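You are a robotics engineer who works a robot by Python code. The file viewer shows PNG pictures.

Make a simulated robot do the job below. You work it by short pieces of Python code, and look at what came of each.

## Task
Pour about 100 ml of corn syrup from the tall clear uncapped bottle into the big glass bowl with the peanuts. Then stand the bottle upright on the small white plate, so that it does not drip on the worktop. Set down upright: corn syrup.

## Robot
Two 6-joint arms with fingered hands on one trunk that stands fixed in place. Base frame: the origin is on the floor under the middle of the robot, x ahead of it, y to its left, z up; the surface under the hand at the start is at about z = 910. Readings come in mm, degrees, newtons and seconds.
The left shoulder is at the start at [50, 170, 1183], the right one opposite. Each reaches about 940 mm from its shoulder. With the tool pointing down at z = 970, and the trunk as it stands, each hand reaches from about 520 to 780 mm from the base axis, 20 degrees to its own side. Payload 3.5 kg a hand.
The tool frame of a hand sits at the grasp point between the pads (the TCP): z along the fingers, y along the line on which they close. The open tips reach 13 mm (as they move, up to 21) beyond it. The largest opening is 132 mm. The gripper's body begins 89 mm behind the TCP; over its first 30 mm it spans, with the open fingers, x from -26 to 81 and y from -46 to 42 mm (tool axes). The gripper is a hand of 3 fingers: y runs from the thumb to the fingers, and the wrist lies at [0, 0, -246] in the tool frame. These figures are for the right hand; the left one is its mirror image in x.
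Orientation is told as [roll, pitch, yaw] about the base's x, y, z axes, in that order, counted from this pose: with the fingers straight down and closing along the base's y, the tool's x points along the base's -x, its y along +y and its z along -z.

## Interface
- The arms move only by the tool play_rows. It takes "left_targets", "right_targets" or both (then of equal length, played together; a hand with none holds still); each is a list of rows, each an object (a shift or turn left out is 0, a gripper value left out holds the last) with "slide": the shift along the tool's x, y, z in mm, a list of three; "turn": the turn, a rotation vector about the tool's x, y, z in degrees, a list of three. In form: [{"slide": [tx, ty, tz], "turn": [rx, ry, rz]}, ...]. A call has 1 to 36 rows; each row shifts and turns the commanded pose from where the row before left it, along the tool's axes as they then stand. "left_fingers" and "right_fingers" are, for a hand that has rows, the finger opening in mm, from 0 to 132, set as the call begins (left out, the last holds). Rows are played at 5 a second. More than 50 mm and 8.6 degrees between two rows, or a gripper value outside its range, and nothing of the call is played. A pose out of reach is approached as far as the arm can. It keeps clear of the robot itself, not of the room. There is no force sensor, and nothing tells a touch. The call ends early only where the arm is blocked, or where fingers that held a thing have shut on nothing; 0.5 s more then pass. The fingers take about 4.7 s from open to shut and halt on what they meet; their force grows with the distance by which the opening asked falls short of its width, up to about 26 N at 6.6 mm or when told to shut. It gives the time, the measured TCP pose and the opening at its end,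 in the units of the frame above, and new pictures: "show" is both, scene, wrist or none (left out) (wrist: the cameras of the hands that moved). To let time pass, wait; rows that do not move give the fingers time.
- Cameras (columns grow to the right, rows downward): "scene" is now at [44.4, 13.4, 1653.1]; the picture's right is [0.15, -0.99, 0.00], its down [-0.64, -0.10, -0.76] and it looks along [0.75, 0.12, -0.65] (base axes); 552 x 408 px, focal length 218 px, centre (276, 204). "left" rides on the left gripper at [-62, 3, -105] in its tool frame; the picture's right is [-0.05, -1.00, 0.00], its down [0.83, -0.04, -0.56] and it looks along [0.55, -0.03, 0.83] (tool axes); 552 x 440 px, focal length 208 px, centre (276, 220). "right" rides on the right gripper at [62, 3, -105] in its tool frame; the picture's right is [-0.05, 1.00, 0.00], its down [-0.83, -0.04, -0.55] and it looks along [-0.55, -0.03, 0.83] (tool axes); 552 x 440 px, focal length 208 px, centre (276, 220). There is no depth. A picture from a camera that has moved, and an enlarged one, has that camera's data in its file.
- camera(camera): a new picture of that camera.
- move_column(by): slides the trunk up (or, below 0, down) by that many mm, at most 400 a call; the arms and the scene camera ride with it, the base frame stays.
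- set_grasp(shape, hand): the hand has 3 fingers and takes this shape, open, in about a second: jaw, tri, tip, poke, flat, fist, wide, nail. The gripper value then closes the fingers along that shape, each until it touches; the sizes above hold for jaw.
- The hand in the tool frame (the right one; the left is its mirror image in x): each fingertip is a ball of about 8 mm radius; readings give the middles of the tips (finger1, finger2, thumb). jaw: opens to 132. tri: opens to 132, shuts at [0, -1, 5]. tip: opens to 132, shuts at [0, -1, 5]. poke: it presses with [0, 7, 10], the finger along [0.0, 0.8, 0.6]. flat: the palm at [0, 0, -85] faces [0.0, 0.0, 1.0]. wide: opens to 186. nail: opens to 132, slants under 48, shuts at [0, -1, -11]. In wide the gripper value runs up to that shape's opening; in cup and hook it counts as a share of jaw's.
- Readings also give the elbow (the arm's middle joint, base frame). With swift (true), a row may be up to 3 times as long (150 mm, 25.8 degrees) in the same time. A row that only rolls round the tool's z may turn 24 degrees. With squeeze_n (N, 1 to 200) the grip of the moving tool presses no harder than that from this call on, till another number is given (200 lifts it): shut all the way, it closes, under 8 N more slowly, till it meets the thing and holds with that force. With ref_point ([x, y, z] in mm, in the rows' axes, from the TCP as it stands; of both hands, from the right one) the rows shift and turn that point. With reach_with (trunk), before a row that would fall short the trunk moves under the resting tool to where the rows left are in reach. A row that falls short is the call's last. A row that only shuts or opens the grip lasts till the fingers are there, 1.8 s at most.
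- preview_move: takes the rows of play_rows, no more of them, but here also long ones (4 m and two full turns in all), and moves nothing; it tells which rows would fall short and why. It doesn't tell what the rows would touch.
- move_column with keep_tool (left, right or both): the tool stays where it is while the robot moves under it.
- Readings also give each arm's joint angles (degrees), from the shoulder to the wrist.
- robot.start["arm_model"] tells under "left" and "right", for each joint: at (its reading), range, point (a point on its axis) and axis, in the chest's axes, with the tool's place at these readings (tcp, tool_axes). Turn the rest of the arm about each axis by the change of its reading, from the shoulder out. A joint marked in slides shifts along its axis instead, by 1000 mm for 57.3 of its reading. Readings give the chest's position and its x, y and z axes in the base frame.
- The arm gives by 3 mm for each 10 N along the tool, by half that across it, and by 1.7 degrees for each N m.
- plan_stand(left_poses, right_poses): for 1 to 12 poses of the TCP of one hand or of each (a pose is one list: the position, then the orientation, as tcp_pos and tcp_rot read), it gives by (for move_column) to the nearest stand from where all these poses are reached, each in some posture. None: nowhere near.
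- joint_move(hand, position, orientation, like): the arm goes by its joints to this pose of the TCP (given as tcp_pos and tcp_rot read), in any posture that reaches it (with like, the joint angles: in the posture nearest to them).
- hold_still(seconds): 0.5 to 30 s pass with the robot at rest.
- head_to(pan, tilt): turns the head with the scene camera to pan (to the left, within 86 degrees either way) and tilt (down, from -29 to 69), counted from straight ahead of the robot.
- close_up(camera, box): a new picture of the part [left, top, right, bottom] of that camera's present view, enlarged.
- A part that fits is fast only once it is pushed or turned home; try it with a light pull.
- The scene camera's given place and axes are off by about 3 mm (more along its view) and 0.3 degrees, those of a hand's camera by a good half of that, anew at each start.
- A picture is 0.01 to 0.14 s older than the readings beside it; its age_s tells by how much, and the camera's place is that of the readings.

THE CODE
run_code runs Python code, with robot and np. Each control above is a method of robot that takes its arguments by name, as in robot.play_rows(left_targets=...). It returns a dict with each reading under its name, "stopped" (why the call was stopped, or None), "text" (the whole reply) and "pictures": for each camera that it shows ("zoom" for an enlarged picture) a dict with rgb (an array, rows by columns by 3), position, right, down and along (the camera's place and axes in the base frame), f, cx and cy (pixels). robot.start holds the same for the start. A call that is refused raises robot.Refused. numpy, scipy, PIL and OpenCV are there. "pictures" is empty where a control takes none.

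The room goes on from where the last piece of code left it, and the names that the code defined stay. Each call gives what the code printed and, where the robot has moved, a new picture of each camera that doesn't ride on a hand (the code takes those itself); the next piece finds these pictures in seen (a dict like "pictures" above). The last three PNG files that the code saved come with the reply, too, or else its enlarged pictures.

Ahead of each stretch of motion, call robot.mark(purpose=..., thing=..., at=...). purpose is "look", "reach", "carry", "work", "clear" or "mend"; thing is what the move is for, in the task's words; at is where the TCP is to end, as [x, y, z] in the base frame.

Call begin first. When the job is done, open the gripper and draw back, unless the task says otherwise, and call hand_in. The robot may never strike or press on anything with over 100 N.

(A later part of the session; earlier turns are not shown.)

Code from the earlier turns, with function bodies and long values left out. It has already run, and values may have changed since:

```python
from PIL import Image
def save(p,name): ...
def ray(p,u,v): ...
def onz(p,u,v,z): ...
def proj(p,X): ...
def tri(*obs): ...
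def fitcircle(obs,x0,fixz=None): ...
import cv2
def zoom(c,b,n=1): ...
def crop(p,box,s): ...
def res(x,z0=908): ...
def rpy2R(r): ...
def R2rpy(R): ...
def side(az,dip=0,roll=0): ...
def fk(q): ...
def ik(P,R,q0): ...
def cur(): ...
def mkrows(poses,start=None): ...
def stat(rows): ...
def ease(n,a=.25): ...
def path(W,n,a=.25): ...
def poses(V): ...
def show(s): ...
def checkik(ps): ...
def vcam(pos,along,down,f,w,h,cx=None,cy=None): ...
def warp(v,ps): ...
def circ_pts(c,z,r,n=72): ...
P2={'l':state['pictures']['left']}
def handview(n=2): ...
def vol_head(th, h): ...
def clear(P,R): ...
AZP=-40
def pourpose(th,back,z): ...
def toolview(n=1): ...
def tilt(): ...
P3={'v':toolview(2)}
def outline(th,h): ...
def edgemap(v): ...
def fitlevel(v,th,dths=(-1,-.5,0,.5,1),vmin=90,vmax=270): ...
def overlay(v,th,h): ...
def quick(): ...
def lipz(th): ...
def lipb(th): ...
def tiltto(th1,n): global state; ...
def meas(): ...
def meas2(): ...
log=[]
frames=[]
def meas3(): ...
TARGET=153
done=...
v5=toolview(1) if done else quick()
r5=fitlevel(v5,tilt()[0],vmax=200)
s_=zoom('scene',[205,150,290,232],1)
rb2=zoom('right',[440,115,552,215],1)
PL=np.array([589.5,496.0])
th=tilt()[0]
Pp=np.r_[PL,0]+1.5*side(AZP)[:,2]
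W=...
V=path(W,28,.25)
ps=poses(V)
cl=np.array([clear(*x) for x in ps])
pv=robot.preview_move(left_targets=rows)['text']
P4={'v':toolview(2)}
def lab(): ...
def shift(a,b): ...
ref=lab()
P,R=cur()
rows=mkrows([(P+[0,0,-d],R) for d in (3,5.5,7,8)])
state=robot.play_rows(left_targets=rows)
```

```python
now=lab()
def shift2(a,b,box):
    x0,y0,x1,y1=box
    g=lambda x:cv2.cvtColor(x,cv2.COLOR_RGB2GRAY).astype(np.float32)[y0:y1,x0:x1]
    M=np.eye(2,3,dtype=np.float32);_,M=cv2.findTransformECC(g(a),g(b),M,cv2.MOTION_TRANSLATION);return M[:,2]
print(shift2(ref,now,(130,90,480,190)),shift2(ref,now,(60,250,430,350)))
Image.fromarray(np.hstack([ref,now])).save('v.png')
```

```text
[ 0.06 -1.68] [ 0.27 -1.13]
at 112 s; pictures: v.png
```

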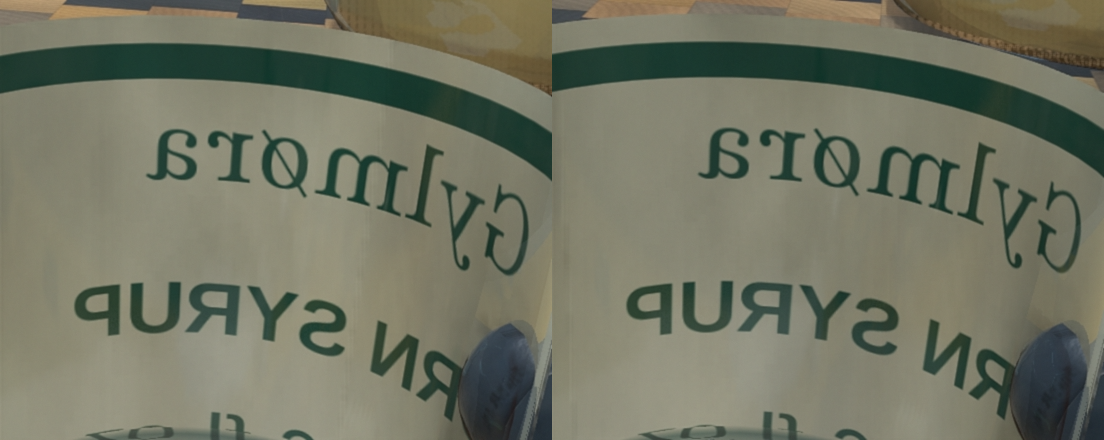

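```python
P,R=cur();Pb=P-125*R[:,2]+[0,0,25]
robot.mark(purpose='clear',thing='bottle of corn syrup on the small white plate',at=[float(x) for x in Pb])
V=path([[*P,AZP,0,0],[*(P-55*R[:,2]+[0,0,3]),AZP,0,0],[*Pb,AZP,0,0]],8,.35)
pv=robot.preview_move(left_targets=mkrows(poses(V)))['text'];print(pv);assert pv.startswith('every')
state=robot.play_rows(left_targets=[{}],left_fingers=105);show(state)
assert state['left_opening']>90
state=robot.play_rows(left_targets=mkrows(poses(V)),show='wrist');show(state)
P5={'l':state['pictures']['left']};save(crop(P5['l'],[0,0,552,440],2),'l.png')
P5['s']=crop(zoom('scene',[140,160,320,300],2),[0,0,552,408],2);save(P5['s'],'s.png')
d5=side(AZP)[:,2]
zs=[zoom('left',b,2) for b in ([225,0,355,104],[220,80,350,184],[215,150,345,254])]
P5['v']=warp(vcam(P5['l']['position'],d5,[0,0,-1],900,800,1000,cy=250),[P5['l']]+zs);save(P5['v'],'v.png');print(P5['l']['position'])
```

```text
every row is in reach
left fingertips at the last pose, as now bent (base frame): [[524.0, 602.0, 1026.0], [524.0, 602.0, 1002.0], [474.0, 545.0, 1014.0]]
time_s 114.6
stopped None
left_tcp_pos [591.0, 496.8, 988.5]
left_tcp_rot [96.9, -89.7, -136.6]
left_opening 103.3
left_fingertips [[-12.5, 60.1, 5.1], [11.6, 59.5, 6.4], [0.2, -60.6, 4.3]]
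left_joint angles [54.0, 72.1, 0.0, 12.0, 88.9, -93.6, -18.2]
right_tcp_pos [662.6, -12.1, 1079.2]
chest position [0.6, 1.7, 1182.4]
time_s 117.1
stopped None
left_tcp_pos [496.3, 575.7, 1018.7]
left_tcp_rot [102.0, -89.7, -142.3]
left_opening 103.4
left_fingertips [[-12.5, 60.1, 5.1], [11.6, 59.5, 6.4], [0.2, -60.6, 4.3]]
left_joint angles [65.4, 75.2, 0.0, 12.7, 85.9, -105.1, -15.7]
right_tcp_pos [662.4, -12.0, 1079.3]
chest position [0.4, 1.8, 1182.4]
[ 418.4  646.  1078.5]
at 119 s; pictures: scene, l.png, s.png, v.png
```

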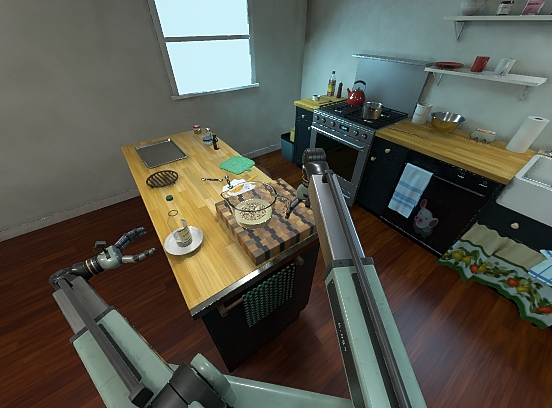

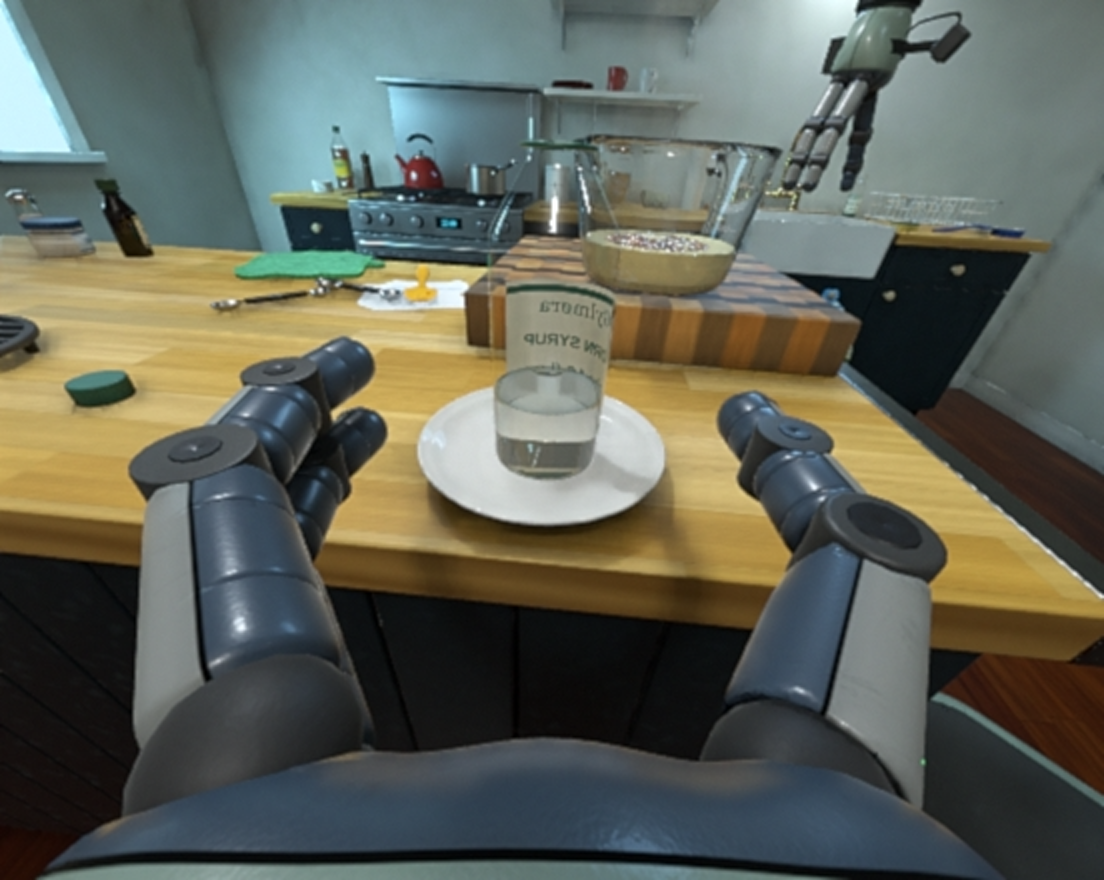

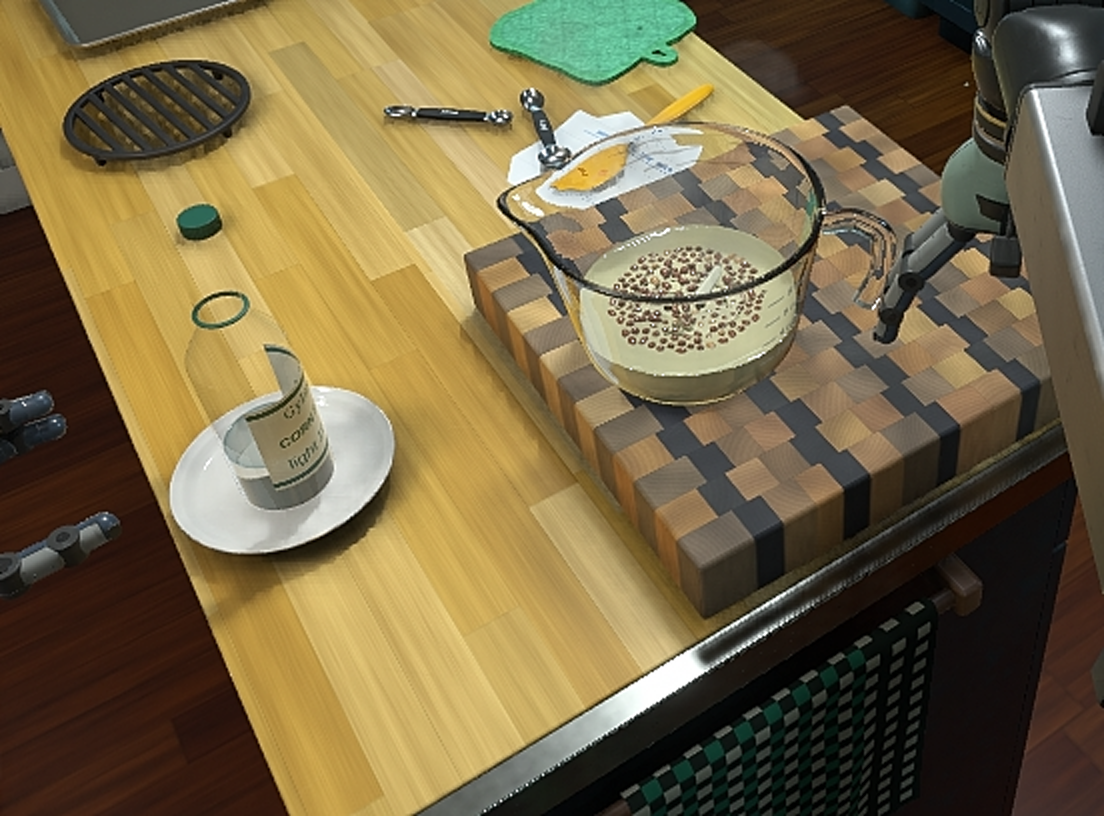

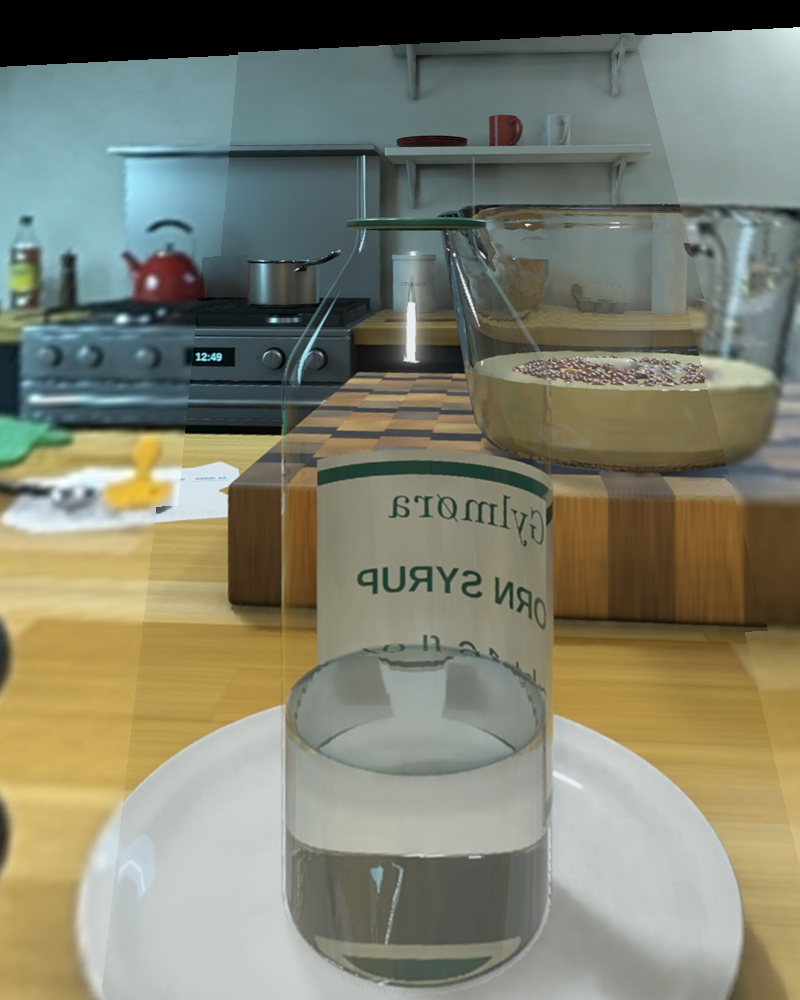

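Request:
hand_in()

```text
Handed in.
```

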